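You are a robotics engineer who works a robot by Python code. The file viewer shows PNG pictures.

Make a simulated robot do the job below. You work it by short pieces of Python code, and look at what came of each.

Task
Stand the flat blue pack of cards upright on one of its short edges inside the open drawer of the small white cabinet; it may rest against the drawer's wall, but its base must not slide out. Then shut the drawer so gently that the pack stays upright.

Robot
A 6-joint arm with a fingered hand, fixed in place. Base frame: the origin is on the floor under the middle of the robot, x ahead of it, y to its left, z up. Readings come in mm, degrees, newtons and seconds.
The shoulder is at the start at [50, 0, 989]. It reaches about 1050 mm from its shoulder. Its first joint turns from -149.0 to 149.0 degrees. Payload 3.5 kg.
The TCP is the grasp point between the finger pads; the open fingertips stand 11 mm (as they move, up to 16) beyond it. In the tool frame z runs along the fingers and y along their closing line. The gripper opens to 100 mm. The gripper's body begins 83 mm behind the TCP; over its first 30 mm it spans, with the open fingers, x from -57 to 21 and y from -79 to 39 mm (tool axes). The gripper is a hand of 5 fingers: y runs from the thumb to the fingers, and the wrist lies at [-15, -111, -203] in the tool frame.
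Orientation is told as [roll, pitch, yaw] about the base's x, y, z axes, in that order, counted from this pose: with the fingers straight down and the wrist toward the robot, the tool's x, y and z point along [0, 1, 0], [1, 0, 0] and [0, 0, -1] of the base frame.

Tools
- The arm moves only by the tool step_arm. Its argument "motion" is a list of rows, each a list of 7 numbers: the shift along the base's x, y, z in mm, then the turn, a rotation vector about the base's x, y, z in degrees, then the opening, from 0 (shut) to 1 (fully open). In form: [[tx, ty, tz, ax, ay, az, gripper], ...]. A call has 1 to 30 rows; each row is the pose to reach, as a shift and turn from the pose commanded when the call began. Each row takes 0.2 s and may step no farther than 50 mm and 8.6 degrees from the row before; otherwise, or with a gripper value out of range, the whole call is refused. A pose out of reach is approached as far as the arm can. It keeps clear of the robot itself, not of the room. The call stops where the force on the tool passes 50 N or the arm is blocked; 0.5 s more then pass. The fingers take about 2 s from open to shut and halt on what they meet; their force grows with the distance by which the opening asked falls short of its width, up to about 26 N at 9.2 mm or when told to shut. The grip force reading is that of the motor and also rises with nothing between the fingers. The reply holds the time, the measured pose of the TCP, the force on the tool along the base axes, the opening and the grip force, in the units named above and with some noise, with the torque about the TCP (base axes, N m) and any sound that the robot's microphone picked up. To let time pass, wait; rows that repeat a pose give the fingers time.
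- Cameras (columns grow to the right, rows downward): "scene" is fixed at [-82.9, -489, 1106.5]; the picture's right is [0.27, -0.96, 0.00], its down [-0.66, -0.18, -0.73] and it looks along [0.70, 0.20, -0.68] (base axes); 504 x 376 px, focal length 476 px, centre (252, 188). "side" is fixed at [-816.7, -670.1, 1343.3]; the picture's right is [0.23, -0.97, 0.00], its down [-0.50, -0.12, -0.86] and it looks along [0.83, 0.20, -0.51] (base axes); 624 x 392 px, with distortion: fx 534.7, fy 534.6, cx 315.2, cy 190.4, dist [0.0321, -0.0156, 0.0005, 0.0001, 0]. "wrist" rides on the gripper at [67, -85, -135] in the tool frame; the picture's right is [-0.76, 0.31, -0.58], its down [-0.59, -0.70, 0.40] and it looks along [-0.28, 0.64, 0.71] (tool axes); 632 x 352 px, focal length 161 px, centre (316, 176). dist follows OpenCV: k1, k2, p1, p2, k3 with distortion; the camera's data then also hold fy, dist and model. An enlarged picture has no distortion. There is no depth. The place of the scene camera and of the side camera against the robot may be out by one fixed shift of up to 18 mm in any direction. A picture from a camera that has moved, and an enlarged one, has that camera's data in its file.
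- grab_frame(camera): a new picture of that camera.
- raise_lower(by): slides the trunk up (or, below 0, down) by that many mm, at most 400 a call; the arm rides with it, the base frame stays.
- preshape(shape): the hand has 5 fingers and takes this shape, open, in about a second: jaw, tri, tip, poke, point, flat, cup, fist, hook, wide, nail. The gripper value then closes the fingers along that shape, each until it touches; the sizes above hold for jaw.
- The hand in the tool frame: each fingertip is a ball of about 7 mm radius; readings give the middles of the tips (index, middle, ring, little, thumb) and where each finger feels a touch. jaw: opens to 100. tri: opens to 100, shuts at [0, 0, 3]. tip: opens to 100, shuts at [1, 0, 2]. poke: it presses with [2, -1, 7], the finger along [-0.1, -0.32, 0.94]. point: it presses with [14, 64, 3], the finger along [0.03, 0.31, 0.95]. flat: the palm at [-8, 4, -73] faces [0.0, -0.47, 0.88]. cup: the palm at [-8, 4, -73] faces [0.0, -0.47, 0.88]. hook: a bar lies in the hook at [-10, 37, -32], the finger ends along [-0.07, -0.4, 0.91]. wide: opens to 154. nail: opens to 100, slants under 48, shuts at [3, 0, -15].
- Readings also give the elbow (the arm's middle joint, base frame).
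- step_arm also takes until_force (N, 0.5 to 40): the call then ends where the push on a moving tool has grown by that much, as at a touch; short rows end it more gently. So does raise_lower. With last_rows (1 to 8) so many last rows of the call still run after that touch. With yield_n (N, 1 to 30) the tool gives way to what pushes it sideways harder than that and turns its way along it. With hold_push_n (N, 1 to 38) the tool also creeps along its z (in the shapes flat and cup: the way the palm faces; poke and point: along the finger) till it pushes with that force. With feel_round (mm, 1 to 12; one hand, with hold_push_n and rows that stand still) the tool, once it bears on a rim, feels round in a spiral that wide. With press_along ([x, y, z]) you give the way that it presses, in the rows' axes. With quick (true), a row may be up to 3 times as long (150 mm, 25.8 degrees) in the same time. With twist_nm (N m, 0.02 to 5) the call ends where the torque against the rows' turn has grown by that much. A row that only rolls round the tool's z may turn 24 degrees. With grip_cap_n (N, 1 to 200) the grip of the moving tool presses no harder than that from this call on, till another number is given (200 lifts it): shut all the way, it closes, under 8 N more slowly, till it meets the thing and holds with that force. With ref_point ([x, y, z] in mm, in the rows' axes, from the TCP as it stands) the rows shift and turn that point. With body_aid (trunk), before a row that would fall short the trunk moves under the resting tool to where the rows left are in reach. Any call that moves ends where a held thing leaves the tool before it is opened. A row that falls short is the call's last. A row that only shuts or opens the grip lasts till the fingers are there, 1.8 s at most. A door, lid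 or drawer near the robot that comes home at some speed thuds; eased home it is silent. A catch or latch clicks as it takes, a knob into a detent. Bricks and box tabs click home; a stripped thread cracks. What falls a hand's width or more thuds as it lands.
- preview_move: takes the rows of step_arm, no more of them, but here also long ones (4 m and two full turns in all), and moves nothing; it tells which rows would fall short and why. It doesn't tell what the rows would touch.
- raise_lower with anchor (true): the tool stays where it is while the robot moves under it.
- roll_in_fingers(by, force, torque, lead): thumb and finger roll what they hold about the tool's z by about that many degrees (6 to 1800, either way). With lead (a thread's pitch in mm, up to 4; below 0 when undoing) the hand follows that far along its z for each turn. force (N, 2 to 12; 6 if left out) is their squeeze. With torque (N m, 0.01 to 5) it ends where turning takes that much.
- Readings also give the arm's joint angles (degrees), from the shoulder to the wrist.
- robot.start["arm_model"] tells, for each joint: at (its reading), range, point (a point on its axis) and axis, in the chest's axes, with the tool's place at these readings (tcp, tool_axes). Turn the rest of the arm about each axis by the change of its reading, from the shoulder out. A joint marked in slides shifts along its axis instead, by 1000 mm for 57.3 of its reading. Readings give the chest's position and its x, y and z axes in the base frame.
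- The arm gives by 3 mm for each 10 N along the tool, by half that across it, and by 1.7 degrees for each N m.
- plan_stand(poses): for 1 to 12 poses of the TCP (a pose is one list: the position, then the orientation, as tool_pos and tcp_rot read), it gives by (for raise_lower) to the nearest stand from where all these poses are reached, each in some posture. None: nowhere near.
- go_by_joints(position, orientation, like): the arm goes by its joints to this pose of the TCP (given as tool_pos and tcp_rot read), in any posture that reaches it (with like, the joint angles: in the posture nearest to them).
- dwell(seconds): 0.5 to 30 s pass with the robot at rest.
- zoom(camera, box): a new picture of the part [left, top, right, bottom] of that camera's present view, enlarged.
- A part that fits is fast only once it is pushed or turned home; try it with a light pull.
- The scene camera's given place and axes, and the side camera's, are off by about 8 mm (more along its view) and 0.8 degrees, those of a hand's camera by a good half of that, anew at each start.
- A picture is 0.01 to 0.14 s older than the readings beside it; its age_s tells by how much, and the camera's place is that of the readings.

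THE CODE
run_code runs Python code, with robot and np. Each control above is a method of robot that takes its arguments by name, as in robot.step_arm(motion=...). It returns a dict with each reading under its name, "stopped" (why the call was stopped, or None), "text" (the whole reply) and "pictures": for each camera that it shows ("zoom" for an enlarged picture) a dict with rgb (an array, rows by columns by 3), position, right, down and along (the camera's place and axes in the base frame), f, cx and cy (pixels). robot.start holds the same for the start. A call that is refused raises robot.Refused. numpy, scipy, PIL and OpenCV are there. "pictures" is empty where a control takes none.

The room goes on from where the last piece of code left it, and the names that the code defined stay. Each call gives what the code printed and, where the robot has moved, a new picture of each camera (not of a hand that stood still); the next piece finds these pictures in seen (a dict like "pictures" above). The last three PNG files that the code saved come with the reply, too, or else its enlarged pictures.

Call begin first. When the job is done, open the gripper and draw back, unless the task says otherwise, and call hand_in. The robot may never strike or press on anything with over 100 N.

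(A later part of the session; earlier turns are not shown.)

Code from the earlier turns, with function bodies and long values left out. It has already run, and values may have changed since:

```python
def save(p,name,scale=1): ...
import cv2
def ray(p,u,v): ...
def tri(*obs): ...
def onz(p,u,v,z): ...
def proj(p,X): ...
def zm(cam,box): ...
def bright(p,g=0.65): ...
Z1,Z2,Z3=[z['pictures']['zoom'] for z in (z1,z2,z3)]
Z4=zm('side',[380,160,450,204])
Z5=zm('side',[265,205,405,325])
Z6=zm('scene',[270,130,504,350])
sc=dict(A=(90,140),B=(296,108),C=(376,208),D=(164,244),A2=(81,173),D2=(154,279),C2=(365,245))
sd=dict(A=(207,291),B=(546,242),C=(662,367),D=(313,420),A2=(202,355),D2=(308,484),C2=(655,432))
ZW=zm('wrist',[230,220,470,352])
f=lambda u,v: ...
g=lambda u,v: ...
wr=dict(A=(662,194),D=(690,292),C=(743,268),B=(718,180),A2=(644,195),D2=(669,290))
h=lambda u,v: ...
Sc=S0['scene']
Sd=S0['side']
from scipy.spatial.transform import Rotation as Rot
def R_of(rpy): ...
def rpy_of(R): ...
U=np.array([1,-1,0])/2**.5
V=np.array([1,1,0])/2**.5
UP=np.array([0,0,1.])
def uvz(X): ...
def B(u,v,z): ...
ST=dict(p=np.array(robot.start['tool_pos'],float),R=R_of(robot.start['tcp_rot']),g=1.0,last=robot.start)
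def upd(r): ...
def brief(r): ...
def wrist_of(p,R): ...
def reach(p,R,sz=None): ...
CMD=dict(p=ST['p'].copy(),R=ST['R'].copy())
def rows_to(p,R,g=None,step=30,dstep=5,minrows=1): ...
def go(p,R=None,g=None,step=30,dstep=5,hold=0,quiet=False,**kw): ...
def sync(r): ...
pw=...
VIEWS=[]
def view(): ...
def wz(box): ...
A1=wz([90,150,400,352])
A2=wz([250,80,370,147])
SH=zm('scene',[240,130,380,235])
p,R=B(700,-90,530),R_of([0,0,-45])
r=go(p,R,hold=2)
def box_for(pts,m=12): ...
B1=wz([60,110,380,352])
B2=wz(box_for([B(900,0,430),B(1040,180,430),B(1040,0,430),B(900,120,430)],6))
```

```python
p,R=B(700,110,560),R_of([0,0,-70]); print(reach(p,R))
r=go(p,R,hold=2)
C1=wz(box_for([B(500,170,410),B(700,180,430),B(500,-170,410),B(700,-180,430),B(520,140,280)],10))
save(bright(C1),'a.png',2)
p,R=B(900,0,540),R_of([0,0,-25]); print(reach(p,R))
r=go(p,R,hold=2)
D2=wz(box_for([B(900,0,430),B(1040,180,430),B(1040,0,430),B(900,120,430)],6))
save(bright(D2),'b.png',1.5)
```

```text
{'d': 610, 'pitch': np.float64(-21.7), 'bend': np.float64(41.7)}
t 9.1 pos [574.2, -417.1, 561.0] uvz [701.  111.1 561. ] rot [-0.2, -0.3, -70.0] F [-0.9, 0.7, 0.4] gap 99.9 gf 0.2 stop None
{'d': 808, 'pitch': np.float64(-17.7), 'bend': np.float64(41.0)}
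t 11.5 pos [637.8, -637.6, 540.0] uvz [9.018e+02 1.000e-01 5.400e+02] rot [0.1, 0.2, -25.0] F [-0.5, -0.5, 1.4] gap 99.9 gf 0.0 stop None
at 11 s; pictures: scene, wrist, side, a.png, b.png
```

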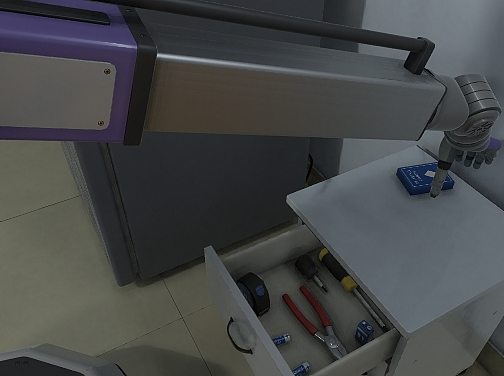

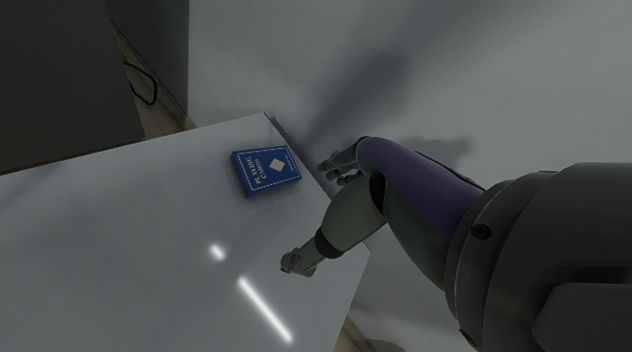

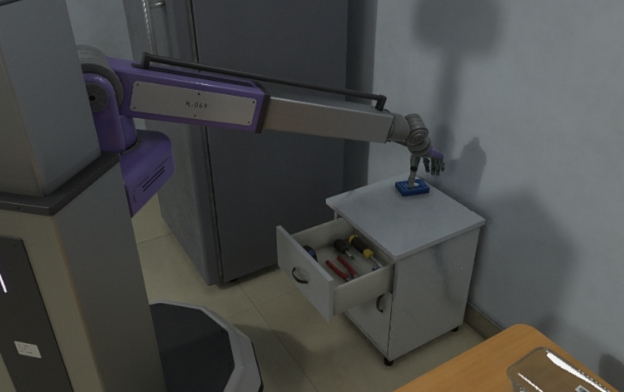

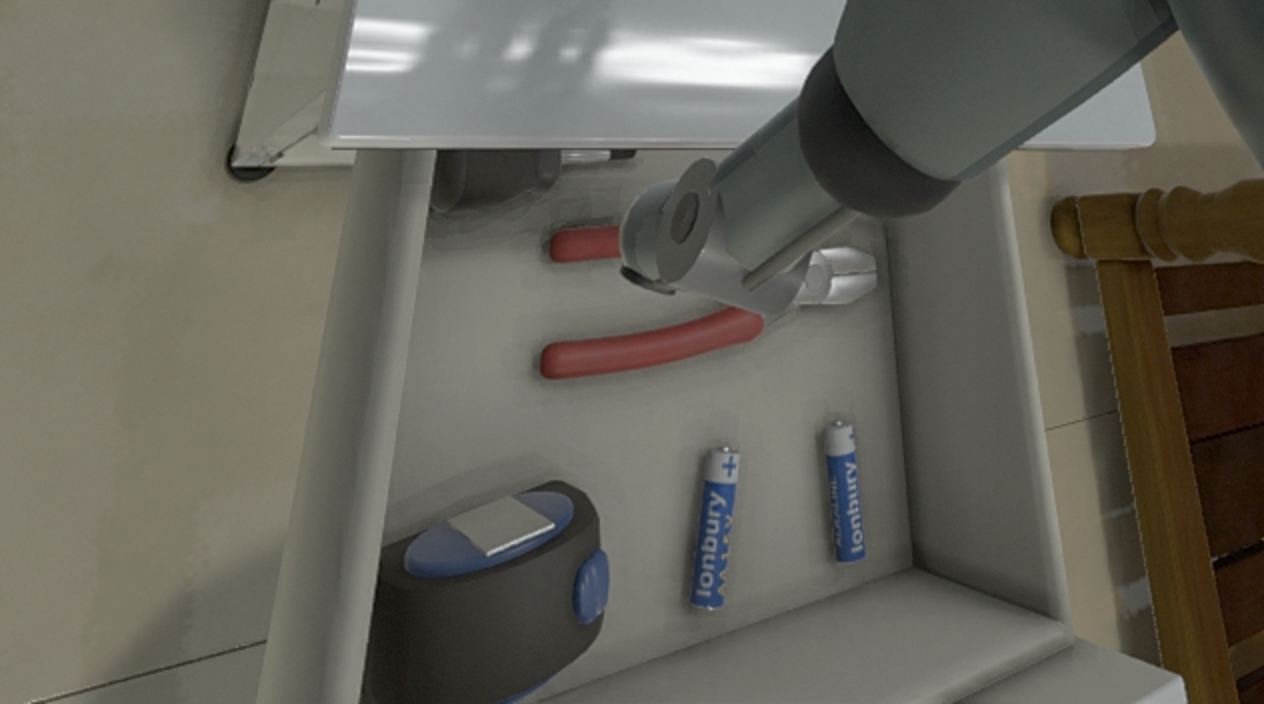

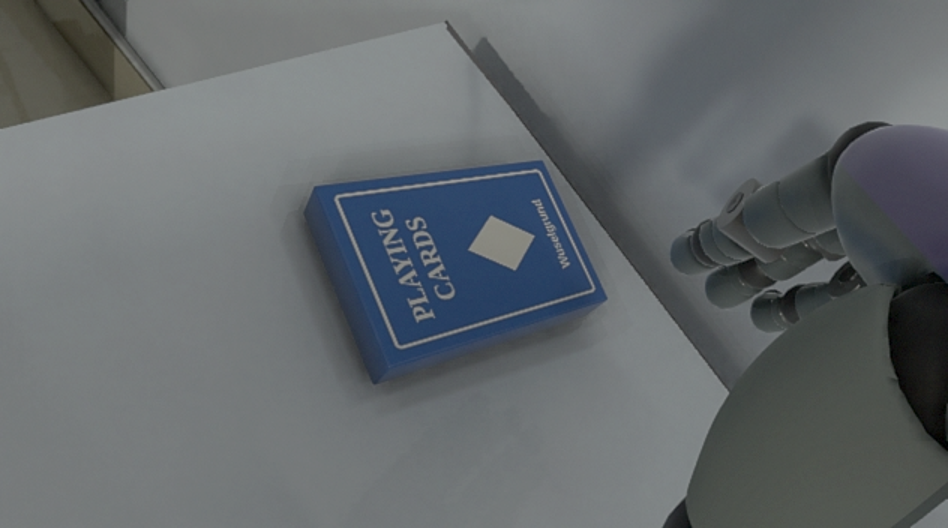

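```python
from scipy.optimize import least_squares
ZW['tp']=np.array(robot.start['tool_pos'],float);ZW['tR']=R_of(robot.start['tcp_rot'])
OBS=[]
def add(p,cam,s,vid,**pts):
    for k,uv in pts.items(): OBS.append((k,p,cam,uv[0]/s,uv[1]/s,vid))
add(A2,'w',1.5,1,A=(389,242),B=(526,185),C=(636,320),D=(519,400),A2=(362,277),D2=(488,429),dA=(517,250),dT=(557,265),dC=(560,302),dP=(518,286),BL=(350,41))
add(B2,'w',1.5,2,A=(311,149),B=(509,146),C=(620,284),D=(449,318),A2=(297,198),D2=(433,360),C2=(598,321),BL=(338,8),dA=(479,193),dT=(531,218),dC=(527,249),dP=(473,224))
add(D2,'w',1.5,4,A=(315,186),B=(543,160),C=(607,298),D=(390,370),A2=(304,211),D2=(375,384),BL=(446,22),dA=(492,215),dT=(535,237),dC=(516,270),dP=(468,249))
add(ZW,'w',1.5,0,**wr,stub=(378,473),BL=(657,83))
add(Z2,'sc',1,-1,**sc,dP=(223,175),dA=(243,151),dT=(289,165),dC=(270,189),BL=(185,25))
add(Z4,'sd',1.5,-1,**sd,dP=(419,329),dA=(454,298),dT=(528,315),dC=(494,345),BL=(396,153))
add(A1,'w',2,1,b1=(671,443),b2=(752,480),stub=(698,239),p1=(585,322),p2=(624,263),fFR=(765,623),v9=(841,304),dTLo=(130,558),dTLi=(181,501))
add(B1,'w',2,2,b1=(447,563),b2=(571,606),stub=(546,302),p1=(338,409),p2=(420,332),v9=(715,380))
add(C1,'w',2,3,b1=(725,447),b2=(839,422),stub=(635,154),p1=(541,360),p2=(550,245),fFR=(914,566),dTRi=(1184,676))
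add(Z1,'sc',1,-1,b1=(219,293),b2=(261,352),stub=(298,195),p1=(207,203),p2=(245,185),v9=(378,262),dTLo=(38,103),dTLi=(52,97),hL=(96,252),hR=(138,326))
add(Z5,'sd',1.5,-1,stub=(560,261),p1=(426,272),p2=(481,252),v9=(664,304),dTLo=(184,105),dTLi=(203,99),dTRi=(459,360),hL=(271,304),hR=(334,378))
def corr(p,cam,par,dv=None):
    q=dict(p); t,rv=par[:3],par[3:]
    if cam=='w':
        Rt=p['tR']; dR=Rt@Rot.from_rotvec(rv,degrees=True).as_matrix()@Rt.T; t=Rt@t
        if dv is not None: dR=Rot.from_rotvec(dv[3:],degrees=True).as_matrix()@dR; t=t+dv[:3]
    else: dR=Rot.from_rotvec(rv,degrees=True).as_matrix()
    q['position']=p['position']+t
    for k in('right','down','along'): q[k]=dR@p[k]
    return q
tips=np.array(ST['last']['fingertips'])
def bundle():
    names=sorted({o[0] for o in OBS}); nv=max(o[5] for o in OBS)+1
    X0=[tri(*[(o[1],o[3],o[4]) for o in OBS if o[0]==n])[0] for n in names]
    def res(x):
        par=dict(w=x[:6],sc=x[6:12],sd=x[12:18]); dv=x[18:18+6*nv].reshape(-1,6); X=x[18+6*nv:].reshape(-1,3)
        out=[];cache={}
        for k,p,cam,u,v,vid in OBS:
            if id(p) not in cache: cache[id(p)]=corr(p,cam,par[cam],dv[vid] if cam=='w' else None)
            s=2.0 if k in('p1','p2','stub','b1','b2','BL','v9') else 1.0
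            out+=list((proj(cache[id(p)],X[names.index(k)])-[u+.0,v+.0])/s)
        out+=list(par['w']/[3,3,3,.4,.4,.4])+list(par['sc']/[12,12,12,.7,.7,.7])+list(par['sd']/[12,12,12,.7,.7,.7])+list((dv/[.7,.7,.7,.15,.15,.15]).ravel())
        q=corr(D2,'w',par['w'])
        for i,uv in enumerate([(692,252),(730,288),(772,312)]):
            out+=list((proj(q,D2['tp']+D2['tR']@tips[i])-np.array(uv)/1.5)/5)
        q=corr(SH,'sc',par['sc']); out+=list((proj(q,A1['tp']+A1['tR']@tips[4])-np.array([197,440])/1.5)/4)
        return np.array(out)
    s=least_squares(res,np.r_[np.zeros(18+6*nv),np.ravel(X0)],loss='soft_l1')
    x=s.x; return dict(w=x[:6],sc=x[6:12],sd=x[12:18]),dict(zip(names,x[18+6*nv:].reshape(-1,3))),s
np.set_printoptions(suppress=True,precision=2,linewidth=150)
PAR,PT,s=bundle()
print(PAR,np.sqrt(np.mean(s.fun**2)),np.abs(s.fun).max(),s.fun[-8:])
for k,v in PT.items(): print(k,v,uvz(v))
print([round(np.linalg.norm(PT[a]-PT[b]),1) for a,b in (('A','B'),('B','C'),('C','D'),('D','A'),('A','A2'),('D','D2'),('C','C2'))])
```

```text
{'w': array([ 1.28, -3.24, -0.71, -0.14, -0.46,  0.44]), 'sc': array([ 5.82,  9.31, -5.44,  0.19, -0.18,  0.69]), 'sd': array([ 0.85,  5.38, -2.55,  0.3 , -0.04,  0.17])} 0.5343859948280728 2.777660627335422 [ 0.07  0.21 -0.5   0.   -0.08  0.06 -1.88 -0.62]
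A [ 722.93 -558.6   465.9 ] [906.2 116.2 465.9]
A2 [ 722.94 -558.64  448.09] [906.2 116.2 448.1]
B [ 766.65 -638.87  466.37] [993.9  90.3 466.4]
BL [ 840.39 -596.55  446.74] [1016.1  172.4  446.7]
C [ 710.18 -669.99  466.56] [975.9  28.4 466.6]
C2 [ 709.4  -670.45  448.44] [975.7  27.5 448.4]
D [ 665.46 -589.98  466.51] [887.7  53.4 466.5]
D2 [ 665.75 -590.33  448.39] [888.2  53.3 448.4]
b1 [ 381.36 -417.56  303.49] [564.9 -25.6 303.5]
b2 [ 337.64 -461.61  304.56] [565.2 -87.7 304.6]
dA [ 732.26 -618.43  466.57] [955.1  80.5 466.6]
dC [ 710.96 -629.65  466.82] [948.   57.5 466.8]
dP [ 714.96 -611.13  466.41] [937.7  73.4 466.4]
dT [ 728.52 -636.72  466.56] [965.4  64.9 466.6]
dTLi [ 451.66 -246.73  426.86] [493.8 144.9 426.9]
dTLo [ 441.81 -237.53  427.36] [480.4 144.5 427.4]
dTRi [ 244.81 -452.8   428.  ] [ 493.3 -147.1  428. ]
fFR [ 264.61 -447.81  302.4 ] [ 503.8 -129.5  302.4]
hL [ 365.27 -312.09  345.23] [479.   37.6 345.2]
hR [ 312.61 -364.45  341.58] [478.8 -36.7 341.6]
p1 [ 468.64 -385.26  302.58] [603.8  59.  302.6]
p2 [ 497.88 -414.68  302.17] [645.3  58.8 302.2]
stub [ 498.53 -466.27  304.38] [682.2  22.8 304.4]
v9 [ 422.04 -541.98  343.52] [681.7 -84.8 343.5]
[np.float64(91.4), np.float64(64.5), np.float64(91.7), np.float64(65.5), np.float64(17.8), np.float64(18.1), np.float64(18.1)]
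at 11 s; pictures: none, as the robot has not moved
```

```python
cw=lambda p:corr(p,'w',PAR['w']); cs=lambda p:corr(p,'sc',PAR['sc']); cd=lambda p:corr(p,'sd',PAR['sd'])
def onplane(p,u,v,n,c):
    o,d=ray(p,u,v); return o+d*(c-o@n)/(d@n)
print('left wall foot',[uvz(onz(cw(B1),u/2,v/2,297)) for u,v in [(0,445),(300,250)]])
print('right wall foot',[uvz(onz(cw(C1),u/2,v/2,297)) for u,v in [(914,566),(887,230)]])
print('front foot',[uvz(onz(cw(C1),u/2,v/2,297)) for u,v in [(914,566),(560,700)]])
print('left wall top (scene)',[uvz(onplane(cs(Z1),u,v,V,138)) for u,v in [(78,126),(250,53)]])
print('left wall top (side)',[uvz(onplane(cd(Z5),u/1.5,v/1.5,V,138)) for u,v in [(255,144),(497,60)]])
print('top front edge',[uvz(onz(cw(C1),u/2,v/2,448)) for u,v in [(335,137),(1150,145)]],[uvz(onz(cs(Z6),u/1.5,v/1.5,448)) for u,v in [(200,168),(508,520)]])
def rect(p,z,u0=470,u1=740,v0=-170,v1=170,s=2.5):
    uu,vv=np.meshgrid(np.arange(u1,u0,-1/s),np.arange(v1,v0,-1/s),indexing='ij')
    X=uu[...,None]*U+vv[...,None]*V+z*UP-p['position']
    mx=p['cx']+p['f']*(X@p['right'])/(X@p['along']); my=p['cy']+p['f']*(X@p['down'])/(X@p['along'])
    im=cv2.remap(bright(p),mx.astype(np.float32),my.astype(np.float32),cv2.INTER_CUBIC)
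    for u in range(int(np.ceil(u0/20)*20),u1,20):
        y=int((u1-u)*s);cv2.line(im,(0,y),(im.shape[1],y),(255,255,0),1) if u%100==0 else cv2.line(im,(0,y),(25,y),(255,255,0),1);cv2.putText(im,str(u),(0,y-2),0,.4,(255,255,0))
    for v in range(int(np.ceil(v0/20)*20),v1,20):
        x=int((v1-v)*s);cv2.line(im,(x,0),(x,im.shape[0]),(255,255,0),1) if v%100==0 else cv2.line(im,(x,0),(x,25),(255,255,0),1);cv2.putText(im,str(v),(x+2,12),0,.4,(255,255,0))
    return im
save(rect(cw(A1),297),'a.png');save(rect(cw(B1),297),'b.png');save(rect(cw(C1),297),'c.png')
```

```text
left wall foot [array([556.9, 131.8, 297. ]), array([654.5, 128.3, 297. ])]
right wall foot [array([ 502.8, -134.5,  297. ]), array([ 644. , -135.3,  297. ])]
front foot [array([ 502.8, -134.5,  297. ]), array([501.3,  39.5, 297. ])]
left wall top (scene) [array([513.4, 138. , 383.3]), array([697.4, 138. , 383.1])]
left wall top (side) [array([525.5, 138. , 384.8]), array([709. , 138. , 383.8])]
top front edge [array([674.7, 171.3, 448. ]), array([ 673.8, -169.9,  448. ])] [array([674.3, 172.3, 448. ]), array([ 673.9, -172.8,  448. ])]
at 11 s; pictures: a.png, b.png, c.png
```

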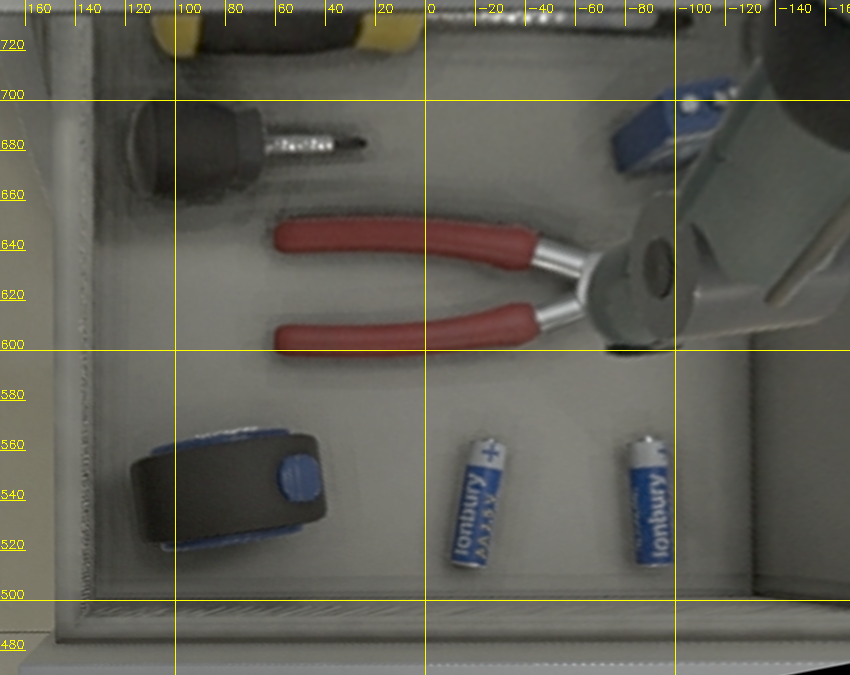

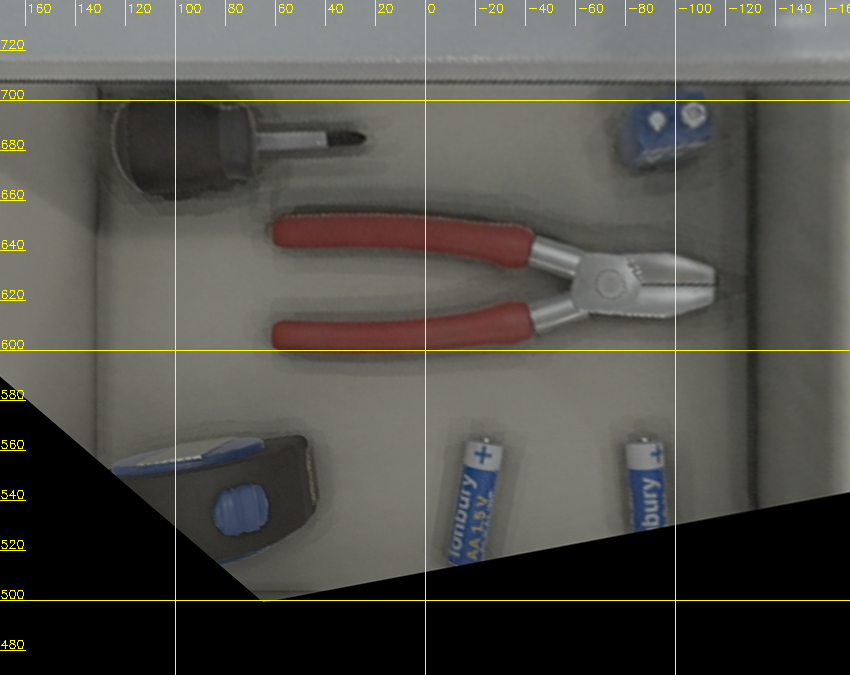

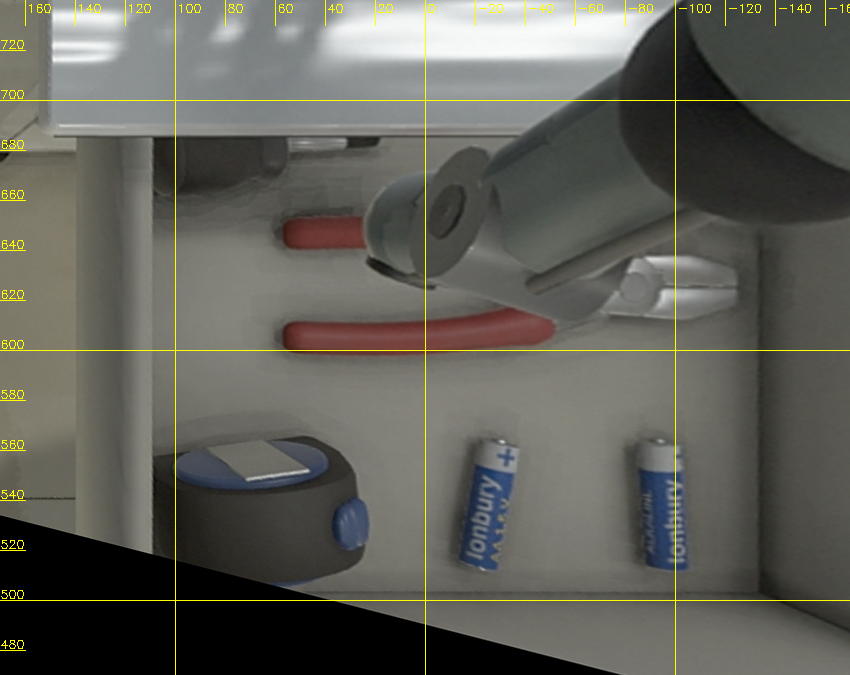

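```python
r=go(B(780,60,570),R_of([0,0,0]))
r=robot.raise_lower(by=-150,anchor=True); sync(r); print(r['chest position'],r['joint angles'])
def hand_pics(tag,m=45):
    out=[]
    for cam,c in (('scene',Sc),('side',Sd)):
        cc=cs(c) if cam=='scene' else cd(c)
        uv=proj(cc,ST['p']+ST['R']@np.array([-10,0,-30])); k=m*(1.4 if cam=='scene' else 1)
        Wd,Ht=(504,376) if cam=='scene' else (624,392)
        out.append(zm(cam,[int(max(0,uv[0]-k*1.3)),int(max(0,uv[1]-k)),int(min(Wd,uv[0]+k*1.3)),int(min(Ht,uv[1]+k))]))
    return out
ims=[]
for sh in ('tip','tri'):
    r=robot.preshape(shape=sh); upd(r); ST['g']=1; print(sh,r['fingertips'],r['finger_gap'])
    r=go(CMD['p'],g=0.65,hold=3); print(r['fingertips'])
    a,b=hand_pics(sh); w=wz([250,100,450,300])
    ims.append(np.hstack([cv2.resize(bright(x),(int(x['rgb'].shape[1]*352/x['rgb'].shape[0]),352)) for x in (a,b,w)]))
save(np.vstack(ims),'a.png')
```

```text
t 13.1 pos [596.2, -510.3, 571.1] uvz [782.4  60.7 571.1] rot [0.0, -0.3, 0.0] F [-0.5, -0.3, 0.5] gap 99.9 gf 0.0 stop None
t 15.8 pos [595.3, -508.5, 570.8] uvz [780.5  61.4 570.8] rot [0.1, -0.3, -0.1] F [0.6, -0.8, 0.6] gap 99.9 gf 0.2 stop None
[0.4, -0.7, 841.1] [50.4, 84.3, 0.0, 11.6, 31.8, -62.4, -59.8]
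tip [[0.6, 55.0, -1.3], [-8.8, -8.3, -26.8], [-24.7, -13.7, -33.1], [-34.1, -14.5, -41.3], [0.1, -58.5, 2.6]] 99.7
t 18.4 pos [595.6, -508.8, 570.9] uvz [780.9  61.4 570.9] rot [0.1, -0.3, -0.1] F [0.5, 0.4, -0.7] gap 61.5 gf 0.1 stop None
[[0.0, 40.2, 2.3], [-9.0, -11.9, -32.7], [-24.4, -16.3, -41.3], [-32.6, -16.2, -48.2], [0.1, -41.5, 2.7]]
tri [[8.9, 55.5, 0.0], [-8.5, 50.2, 4.0], [-24.4, -16.3, -41.3], [-32.6, -16.2, -48.2], [0.7, -58.0, 3.4]] 96.9
t 21.2 pos [595.6, -508.8, 570.9] uvz [780.9  61.4 570.9] rot [0.1, -0.3, -0.1] F [0.0, -0.8, 0.6] gap 64.7 gf 0.0 stop None
[[8.8, 38.7, 4.1], [-8.8, 39.4, 4.3], [-22.5, -16.5, -41.1], [-32.4, -17.0, -48.5], [-0.2, -39.8, 3.2]]
at 21 s; pictures: scene, wrist, side, a.png
```

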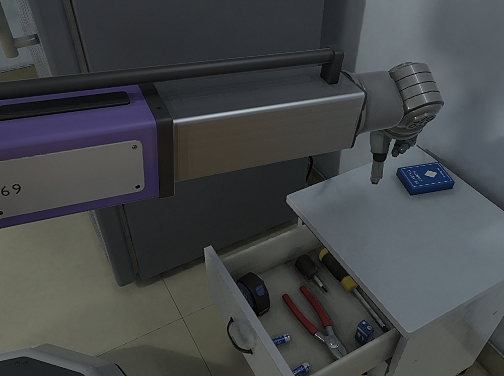

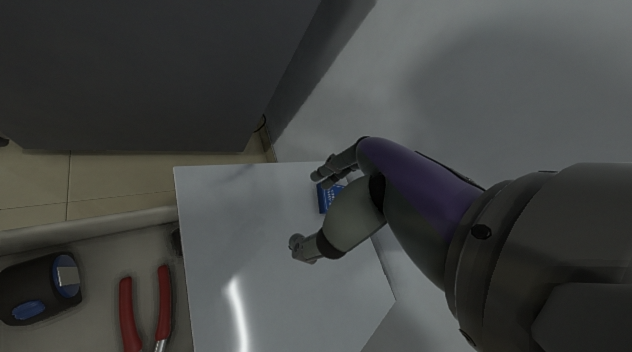

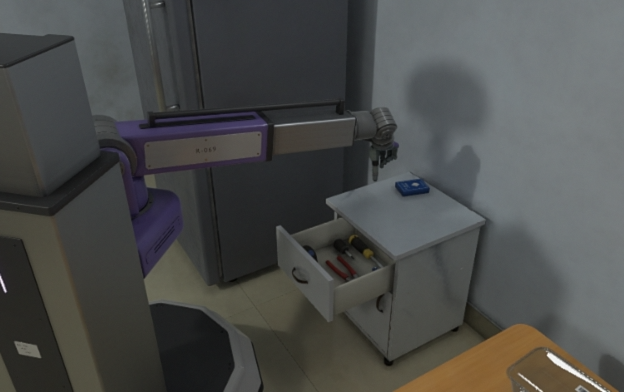

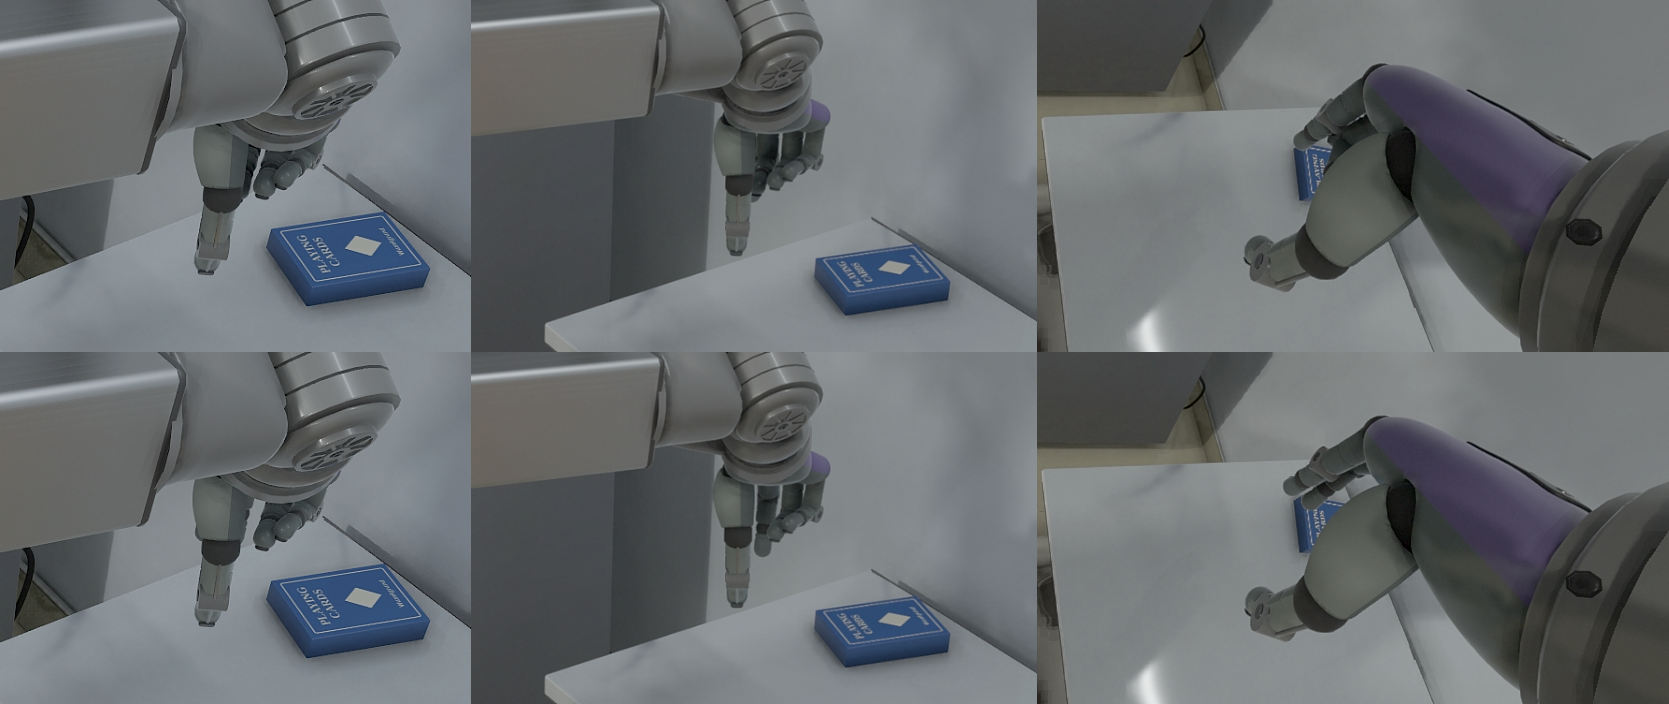

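```python
print('tape button',uvz(tri((cw(A1),541/2,421/2),(cw(B1),115/2,565/2),(cw(C1),592/2,585/2),(cs(Z1),157,193))[0]))
r=robot.preshape(shape='tip'); upd(r); ST['g']=1
Lh=(PT['A']+PT['D']-PT['B']-PT['C']);Lh[2]=0;Lh/=np.linalg.norm(Lh)
Wh=np.cross(Lh,UP); print(np.degrees(np.arctan2(Lh[1],Lh[0])),Wh, (PT['A']-PT['D'])/65)
al=np.radians(48)
def Rgrasp(L,n,al=al):
    x=np.cos(al)*L-np.sin(al)*n; z=-np.cos(al)*n-np.sin(al)*L
    return np.column_stack([x,np.cross(z,x),z])
Rg=Rgrasp(Lh,UP)
Cp=np.mean([PT[k] for k in 'ABCD'],0); Cp[2]=457.4
G=Cp+Lh*(45.75-15); pg=G-2.5*Rg[:,2]+UP*0.5
print(G,pg,rpy_of(Rg),reach(pg,Rg),reach(pg+UP*60,Rg))
Rp=Rgrasp(UP,-V); pp=B(607,110,374); print(rpy_of(Rp),reach(pp,Rp),reach(pp+UP*160,Rp),uvz(wrist_of(pp,Rp)))
print(robot.preview_move(motion=[[float(x) for x in q] for q in rows_to(pg+UP*60,Rg)])['text'])
```

```text
tape button [548.1  57.4 357.6]
118.88744526976143 [ 0.88  0.48 -0.  ] [ 0.88  0.48 -0.01]
[ 701.45 -587.44  457.4 ] [ 700.55 -585.81  459.57] [-48.    -0.    28.89] {'d': 745, 'pitch': np.float64(-18.3), 'bend': np.float64(31.1)} {'d': 729, 'pitch': np.float64(-13.9), 'bend': np.float64(33.7)}
[ 42.   0. -45.] {'d': 568, 'pitch': np.float64(-35.0), 'bend': np.float64(40.7)} {'d': 494, 'pitch': np.float64(-19.7), 'bend': np.float64(47.2)} [496.  -37.  514.8]
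every row is in reach
fingertips at the last pose, as now bent (base frame): [[749.0, -558.0, 520.0], [684.0, -577.0, 547.0], [679.0, -581.0, 565.0], [680.0, -582.0, 577.0], [651.0, -617.0, 518.0]]
at 22 s; pictures: scene, wrist, side
```

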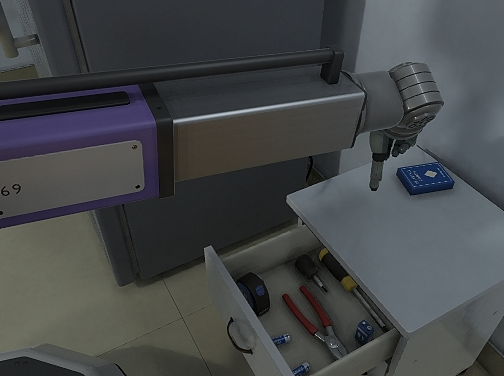

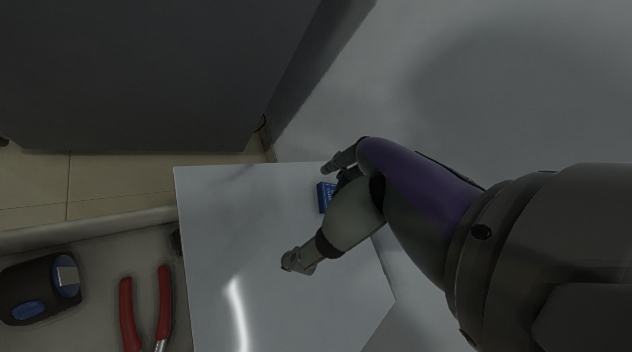

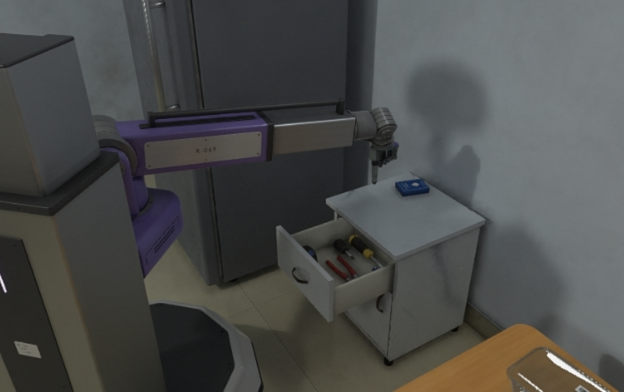

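```python
r=go(pg+UP*70,Rg,g=0.92)
r=go(pg+UP*35,Rg,step=12,hold=2); print(r['fingertips'],r['joint angles'])
def overlay(p,pts,edges=(),s=1.5,balls=()):
    im=cv2.resize(bright(p),None,fx=s,fy=s,interpolation=cv2.INTER_CUBIC)
    uv=[proj(p,x)*s for x in pts]
    for a,b in edges: cv2.line(im,tuple(int(round(x)) for x in uv[a]),tuple(int(round(x)) for x in uv[b]),(255,255,0),1,cv2.LINE_AA)
    for x in balls:
        d=(x-p['position'])@p['along']; cv2.circle(im,tuple(int(round(c)) for c in proj(p,x)*s),int(7*p['f']*s/d),(255,0,0),1,cv2.LINE_AA)
    return im
ED=[(0,1),(1,2),(2,3),(3,0),(4,5),(5,6),(6,7),(7,4),(0,4),(1,5),(2,6),(3,7)]
def boxpts(C,L,n):
    w=np.cross(L,n); return [C+a*45.75*L+b*32.5*w+c*9*n for c in(1,-1) for a,b in((1,1),(-1,1),(-1,-1),(1,-1))]
def tipsw(): return [ST['p']+ST['R']@np.array(ST['last']['fingertips'][i]) for i in (0,4)]
bp=boxpts(Cp,Lh,UP)
E=wz(box_for(bp+tipsw(),15)); save(overlay(cw(E),bp,ED,balls=tipsw()),'a.png')
a,b=hand_pics('',m=35); save(overlay(cs(a),bp,ED,balls=tipsw()),'b.png'); save(overlay(cd(b),bp,ED,balls=tipsw()),'c.png')
```

```text
t 25.1 pos [701.0, -587.5, 529.5] uvz [911.1  80.3 529.5] rot [-48.2, 0.2, 29.0] F [-0.5, -0.1, -1.3] gap 97.3 gf 0.0 stop None
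t 26.1 pos [701.5, -585.3, 495.4] uvz [909.9  82.2 495.4] rot [-48.2, 0.2, 29.0] F [0.1, -0.6, -0.7] gap 97.3 gf 0.0 stop None
[[0.4, 51.8, -0.3], [-7.9, -12.4, -33.2], [-22.7, -15.7, -40.1], [-32.6, -15.7, -49.0], [0.1, -54.6, 2.7]] [46.7, 74.3, 0.0, 14.6, 53.8, -32.4, -128.6]
at 26 s; pictures: scene, wrist, side, a.png, b.png, c.png
```

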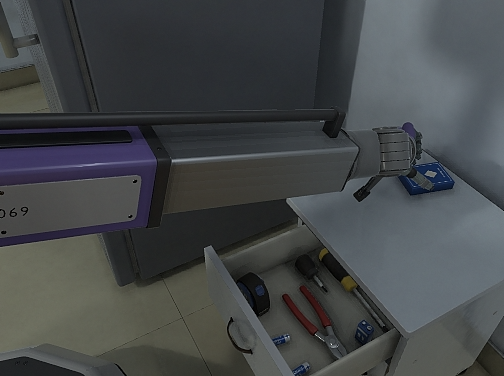

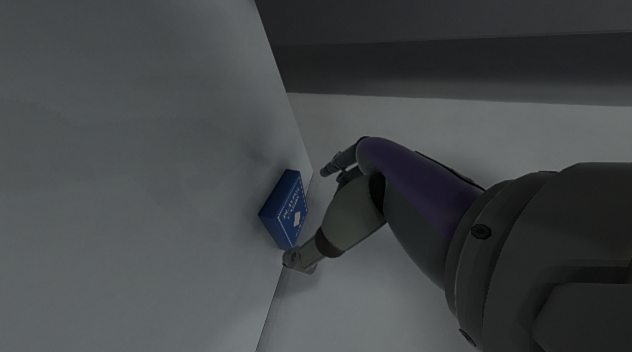

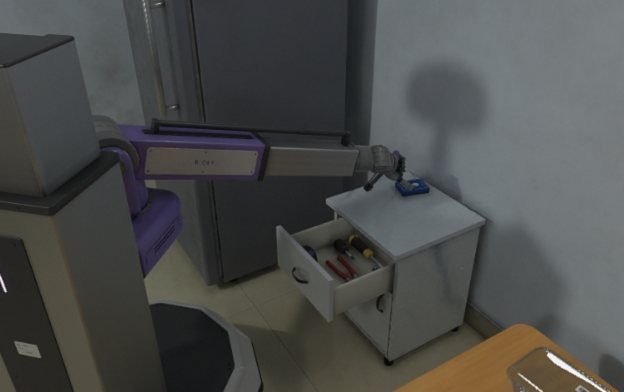

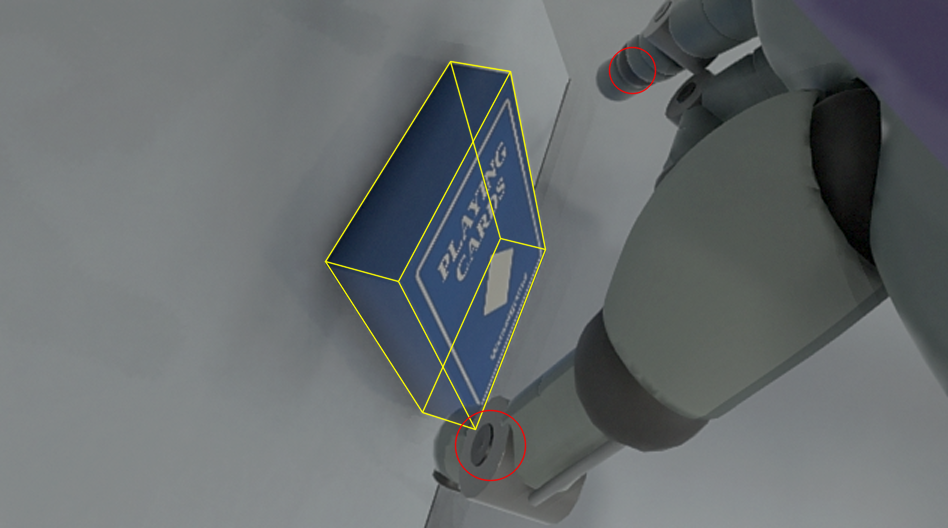

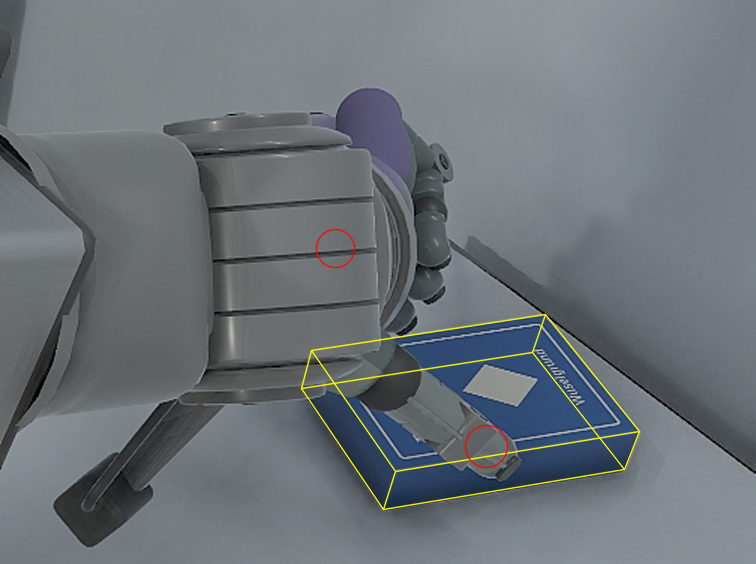

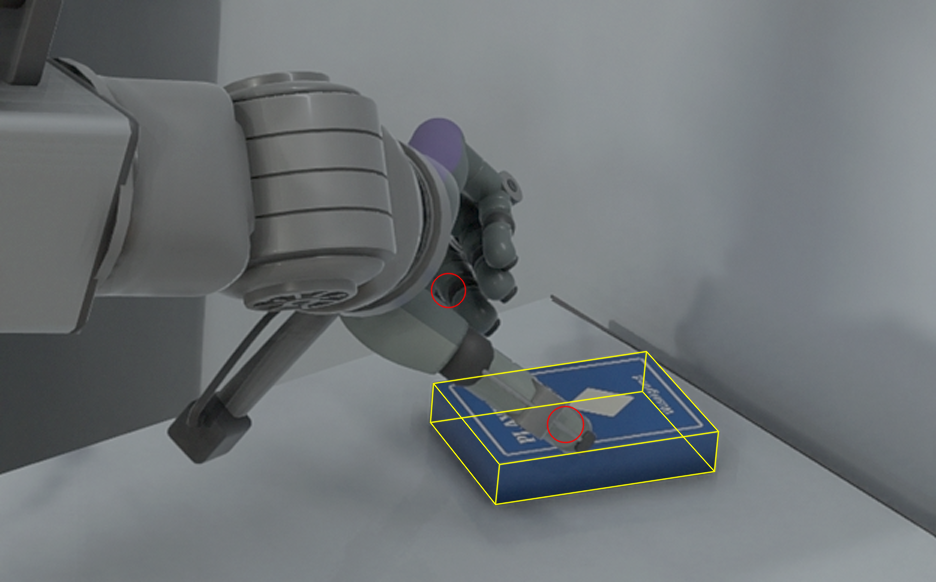

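```python
r=go(pg+UP*12,Rg,step=8,until_force=3)
r=go(pg+UP*(-2),Rg,step=1.5,until_force=2)
print(r['text'])
E=wz(box_for(bp+tipsw(),15)); save(overlay(cw(E),bp,ED,balls=tipsw()),'a.png')
a,b=hand_pics('',m=35); save(overlay(cs(a),bp,ED,balls=tipsw()),'b.png'); save(overlay(cd(b),bp,ED,balls=tipsw()),'c.png')
```

```text
t 27.4 pos [700.1, -586.2, 470.6] uvz [909.6  80.5 470.6] rot [-48.1, 0.0, 28.8] F [0.5, -0.4, -0.1] gap 97.3 gf 0.1 stop None
t 29.6 pos [700.5, -587.4, 458.6] uvz [910.7  80.  458.6] rot [-48.2, 0.3, 28.9] F [0.3, 0.2, 2.8] gap 97.3 gf 0.0 stop None
time_s: 29.6
tool_pos: [700.5, -587.4, 458.6]
tcp_rot: [-48.2, 0.3, 28.9]
ft_force: [0.3, 0.2, 2.8]
wrist_torque: [-0.04, 0.12, -0.01]
finger_gap: 97.3
gripper_force: 0.0
shape: tip
fingertips: [[0.4, 51.8, -0.3], [-7.9, -12.4, -33.2], [-22.7, -15.7, -40.1], [-32.6, -15.7, -49.0], [-2.0, -53.9, 3.6]]
touch: [-, -, -, -, [1.4, -59.5, 10.7]]
joint angles: [46.7, 71.6, 0.0, 15.3, 57.2, -30.9, -132.6]
elbow: [471.6, -447.0, 638.4]
joints allow a turn about the tool's z of: [30.0, -70.0]
trunk travel left (down, up): [-334.0, 376.0]
chest position: [0.4, -0.6, 841.1]
chest axes: [[1.0, 0.0, -0.0005], [0.0, 1.0, 0.0004], [0.0005, -0.0004, 1.0]]
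at 30 s; pictures: scene, wrist, side, a.png, b.png, c.png
```

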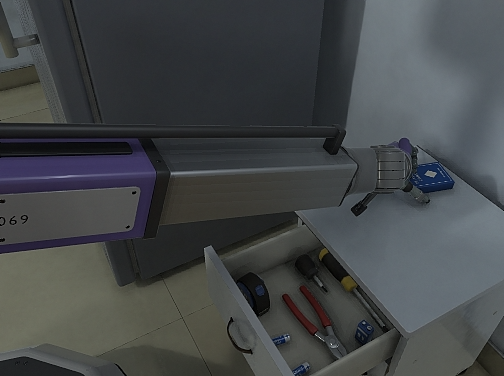

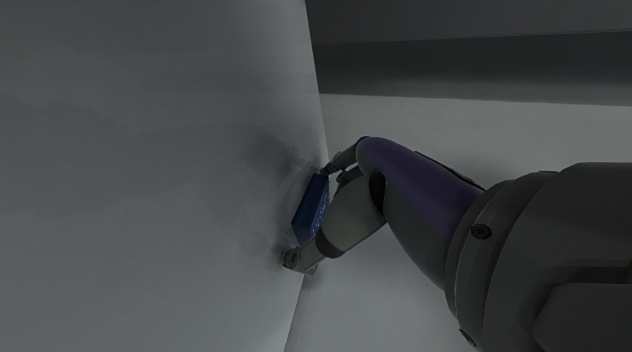

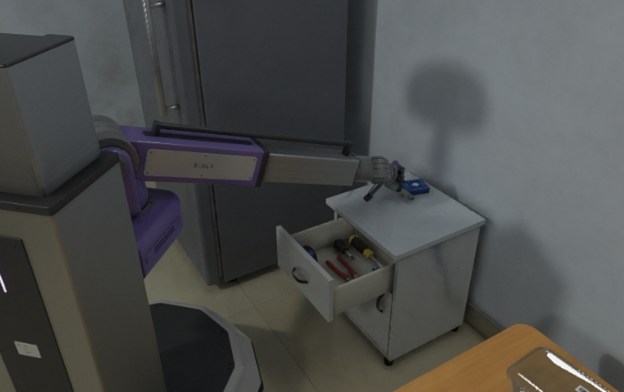

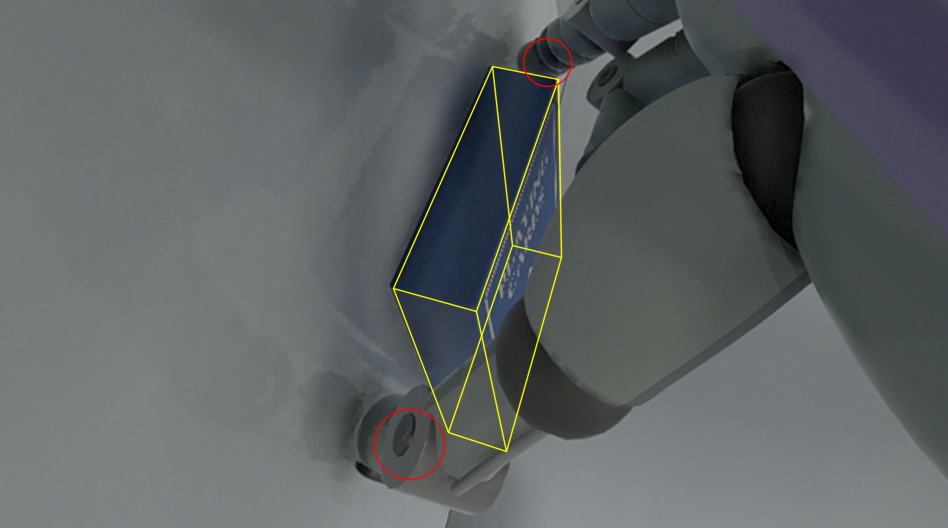

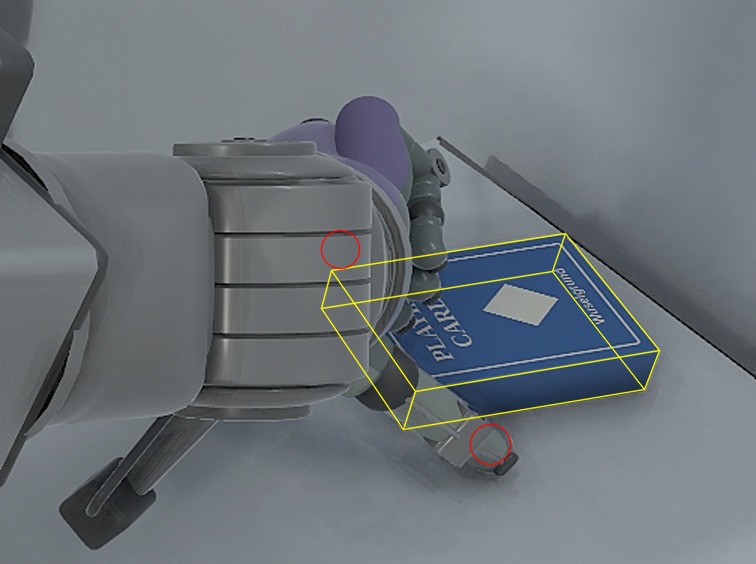

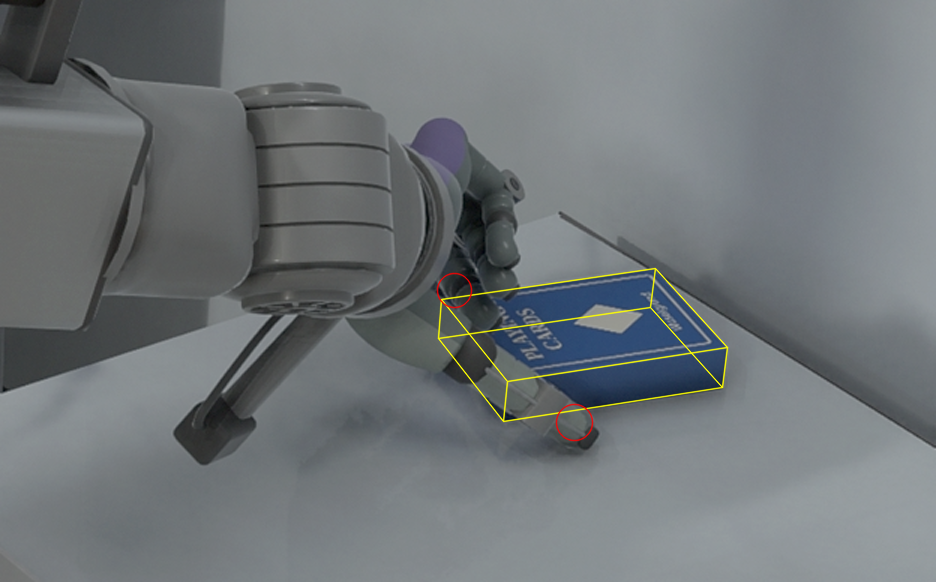

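```python
pg2=pg.copy(); pg2[2]=460.3
r=go(pg2,Rg,g=0.78,hold=3); print(r['fingertips'],r.get('touch'))
r=go(pg2,Rg,g=0.0,hold=3,grip_cap_n=10); print(r['text'])
E=wz(box_for(bp+tipsw(),15)); save(overlay(cw(E),bp,ED,balls=tipsw()),'a.png')
a,b=hand_pics('',m=35); save(overlay(cs(a),bp,ED,balls=tipsw()),'b.png')
```

```text
t 30.9 pos [702.1, -587.1, 460.4] uvz [911.6  81.3 460.4] rot [-48.1, 0.3, 28.8] F [-0.4, 0.1, 0.3] gap 79.5 gf 0.1 stop None
[[-0.4, 45.3, 2.2], [-7.9, -12.4, -33.2], [-23.3, -17.0, -41.1], [-32.7, -16.5, -48.9], [-0.1, -46.5, 2.3]] [None, None, None, None, [4.0, -50.1, 11.5]]
t 33.2 pos [701.9, -587.1, 460.4] uvz [911.5  81.2 460.4] rot [-48.1, 0.3, 28.8] F [-1.0, -0.5, 0.6] gap 62.2 gf 9.7 stop None
time_s: 33.2
tool_pos: [701.9, -587.1, 460.4]
tcp_rot: [-48.1, 0.3, 28.8]
ft_force: [-1.0, -0.5, 0.6]
mean force: [-0.19, -0.11, 0.61]
wrist_torque: [-0.04, 0.05, 0.0]
finger_gap: 62.2
gripper_force: 9.7
shape: tip
fingertips: [[0.1, 36.3, 4.0], [-8.2, -17.2, -46.4], [-23.4, -20.2, -51.9], [-31.0, -17.9, -61.0], [-1.3, -41.9, 3.2]]
touch: [[2.0, 28.7, -14.2], -, -, -, [-1.1, -36.6, 2.3]]
joint angles: [46.7, 71.8, 0.0, 15.3, 57.0, -31.0, -132.4]
elbow: [471.1, -447.2, 638.4]
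joints allow a turn about the tool's z of: [30.0, -70.0]
trunk travel left (down, up): [-334.0, 376.0]
chest position: [0.5, -0.7, 841.1]
chest axes: [[1.0, 0.0, -0.0006], [0.0, 1.0, 0.0005], [0.0006, -0.0005, 1.0]]
at 33 s; pictures: scene, wrist, side, a.png, b.png
```

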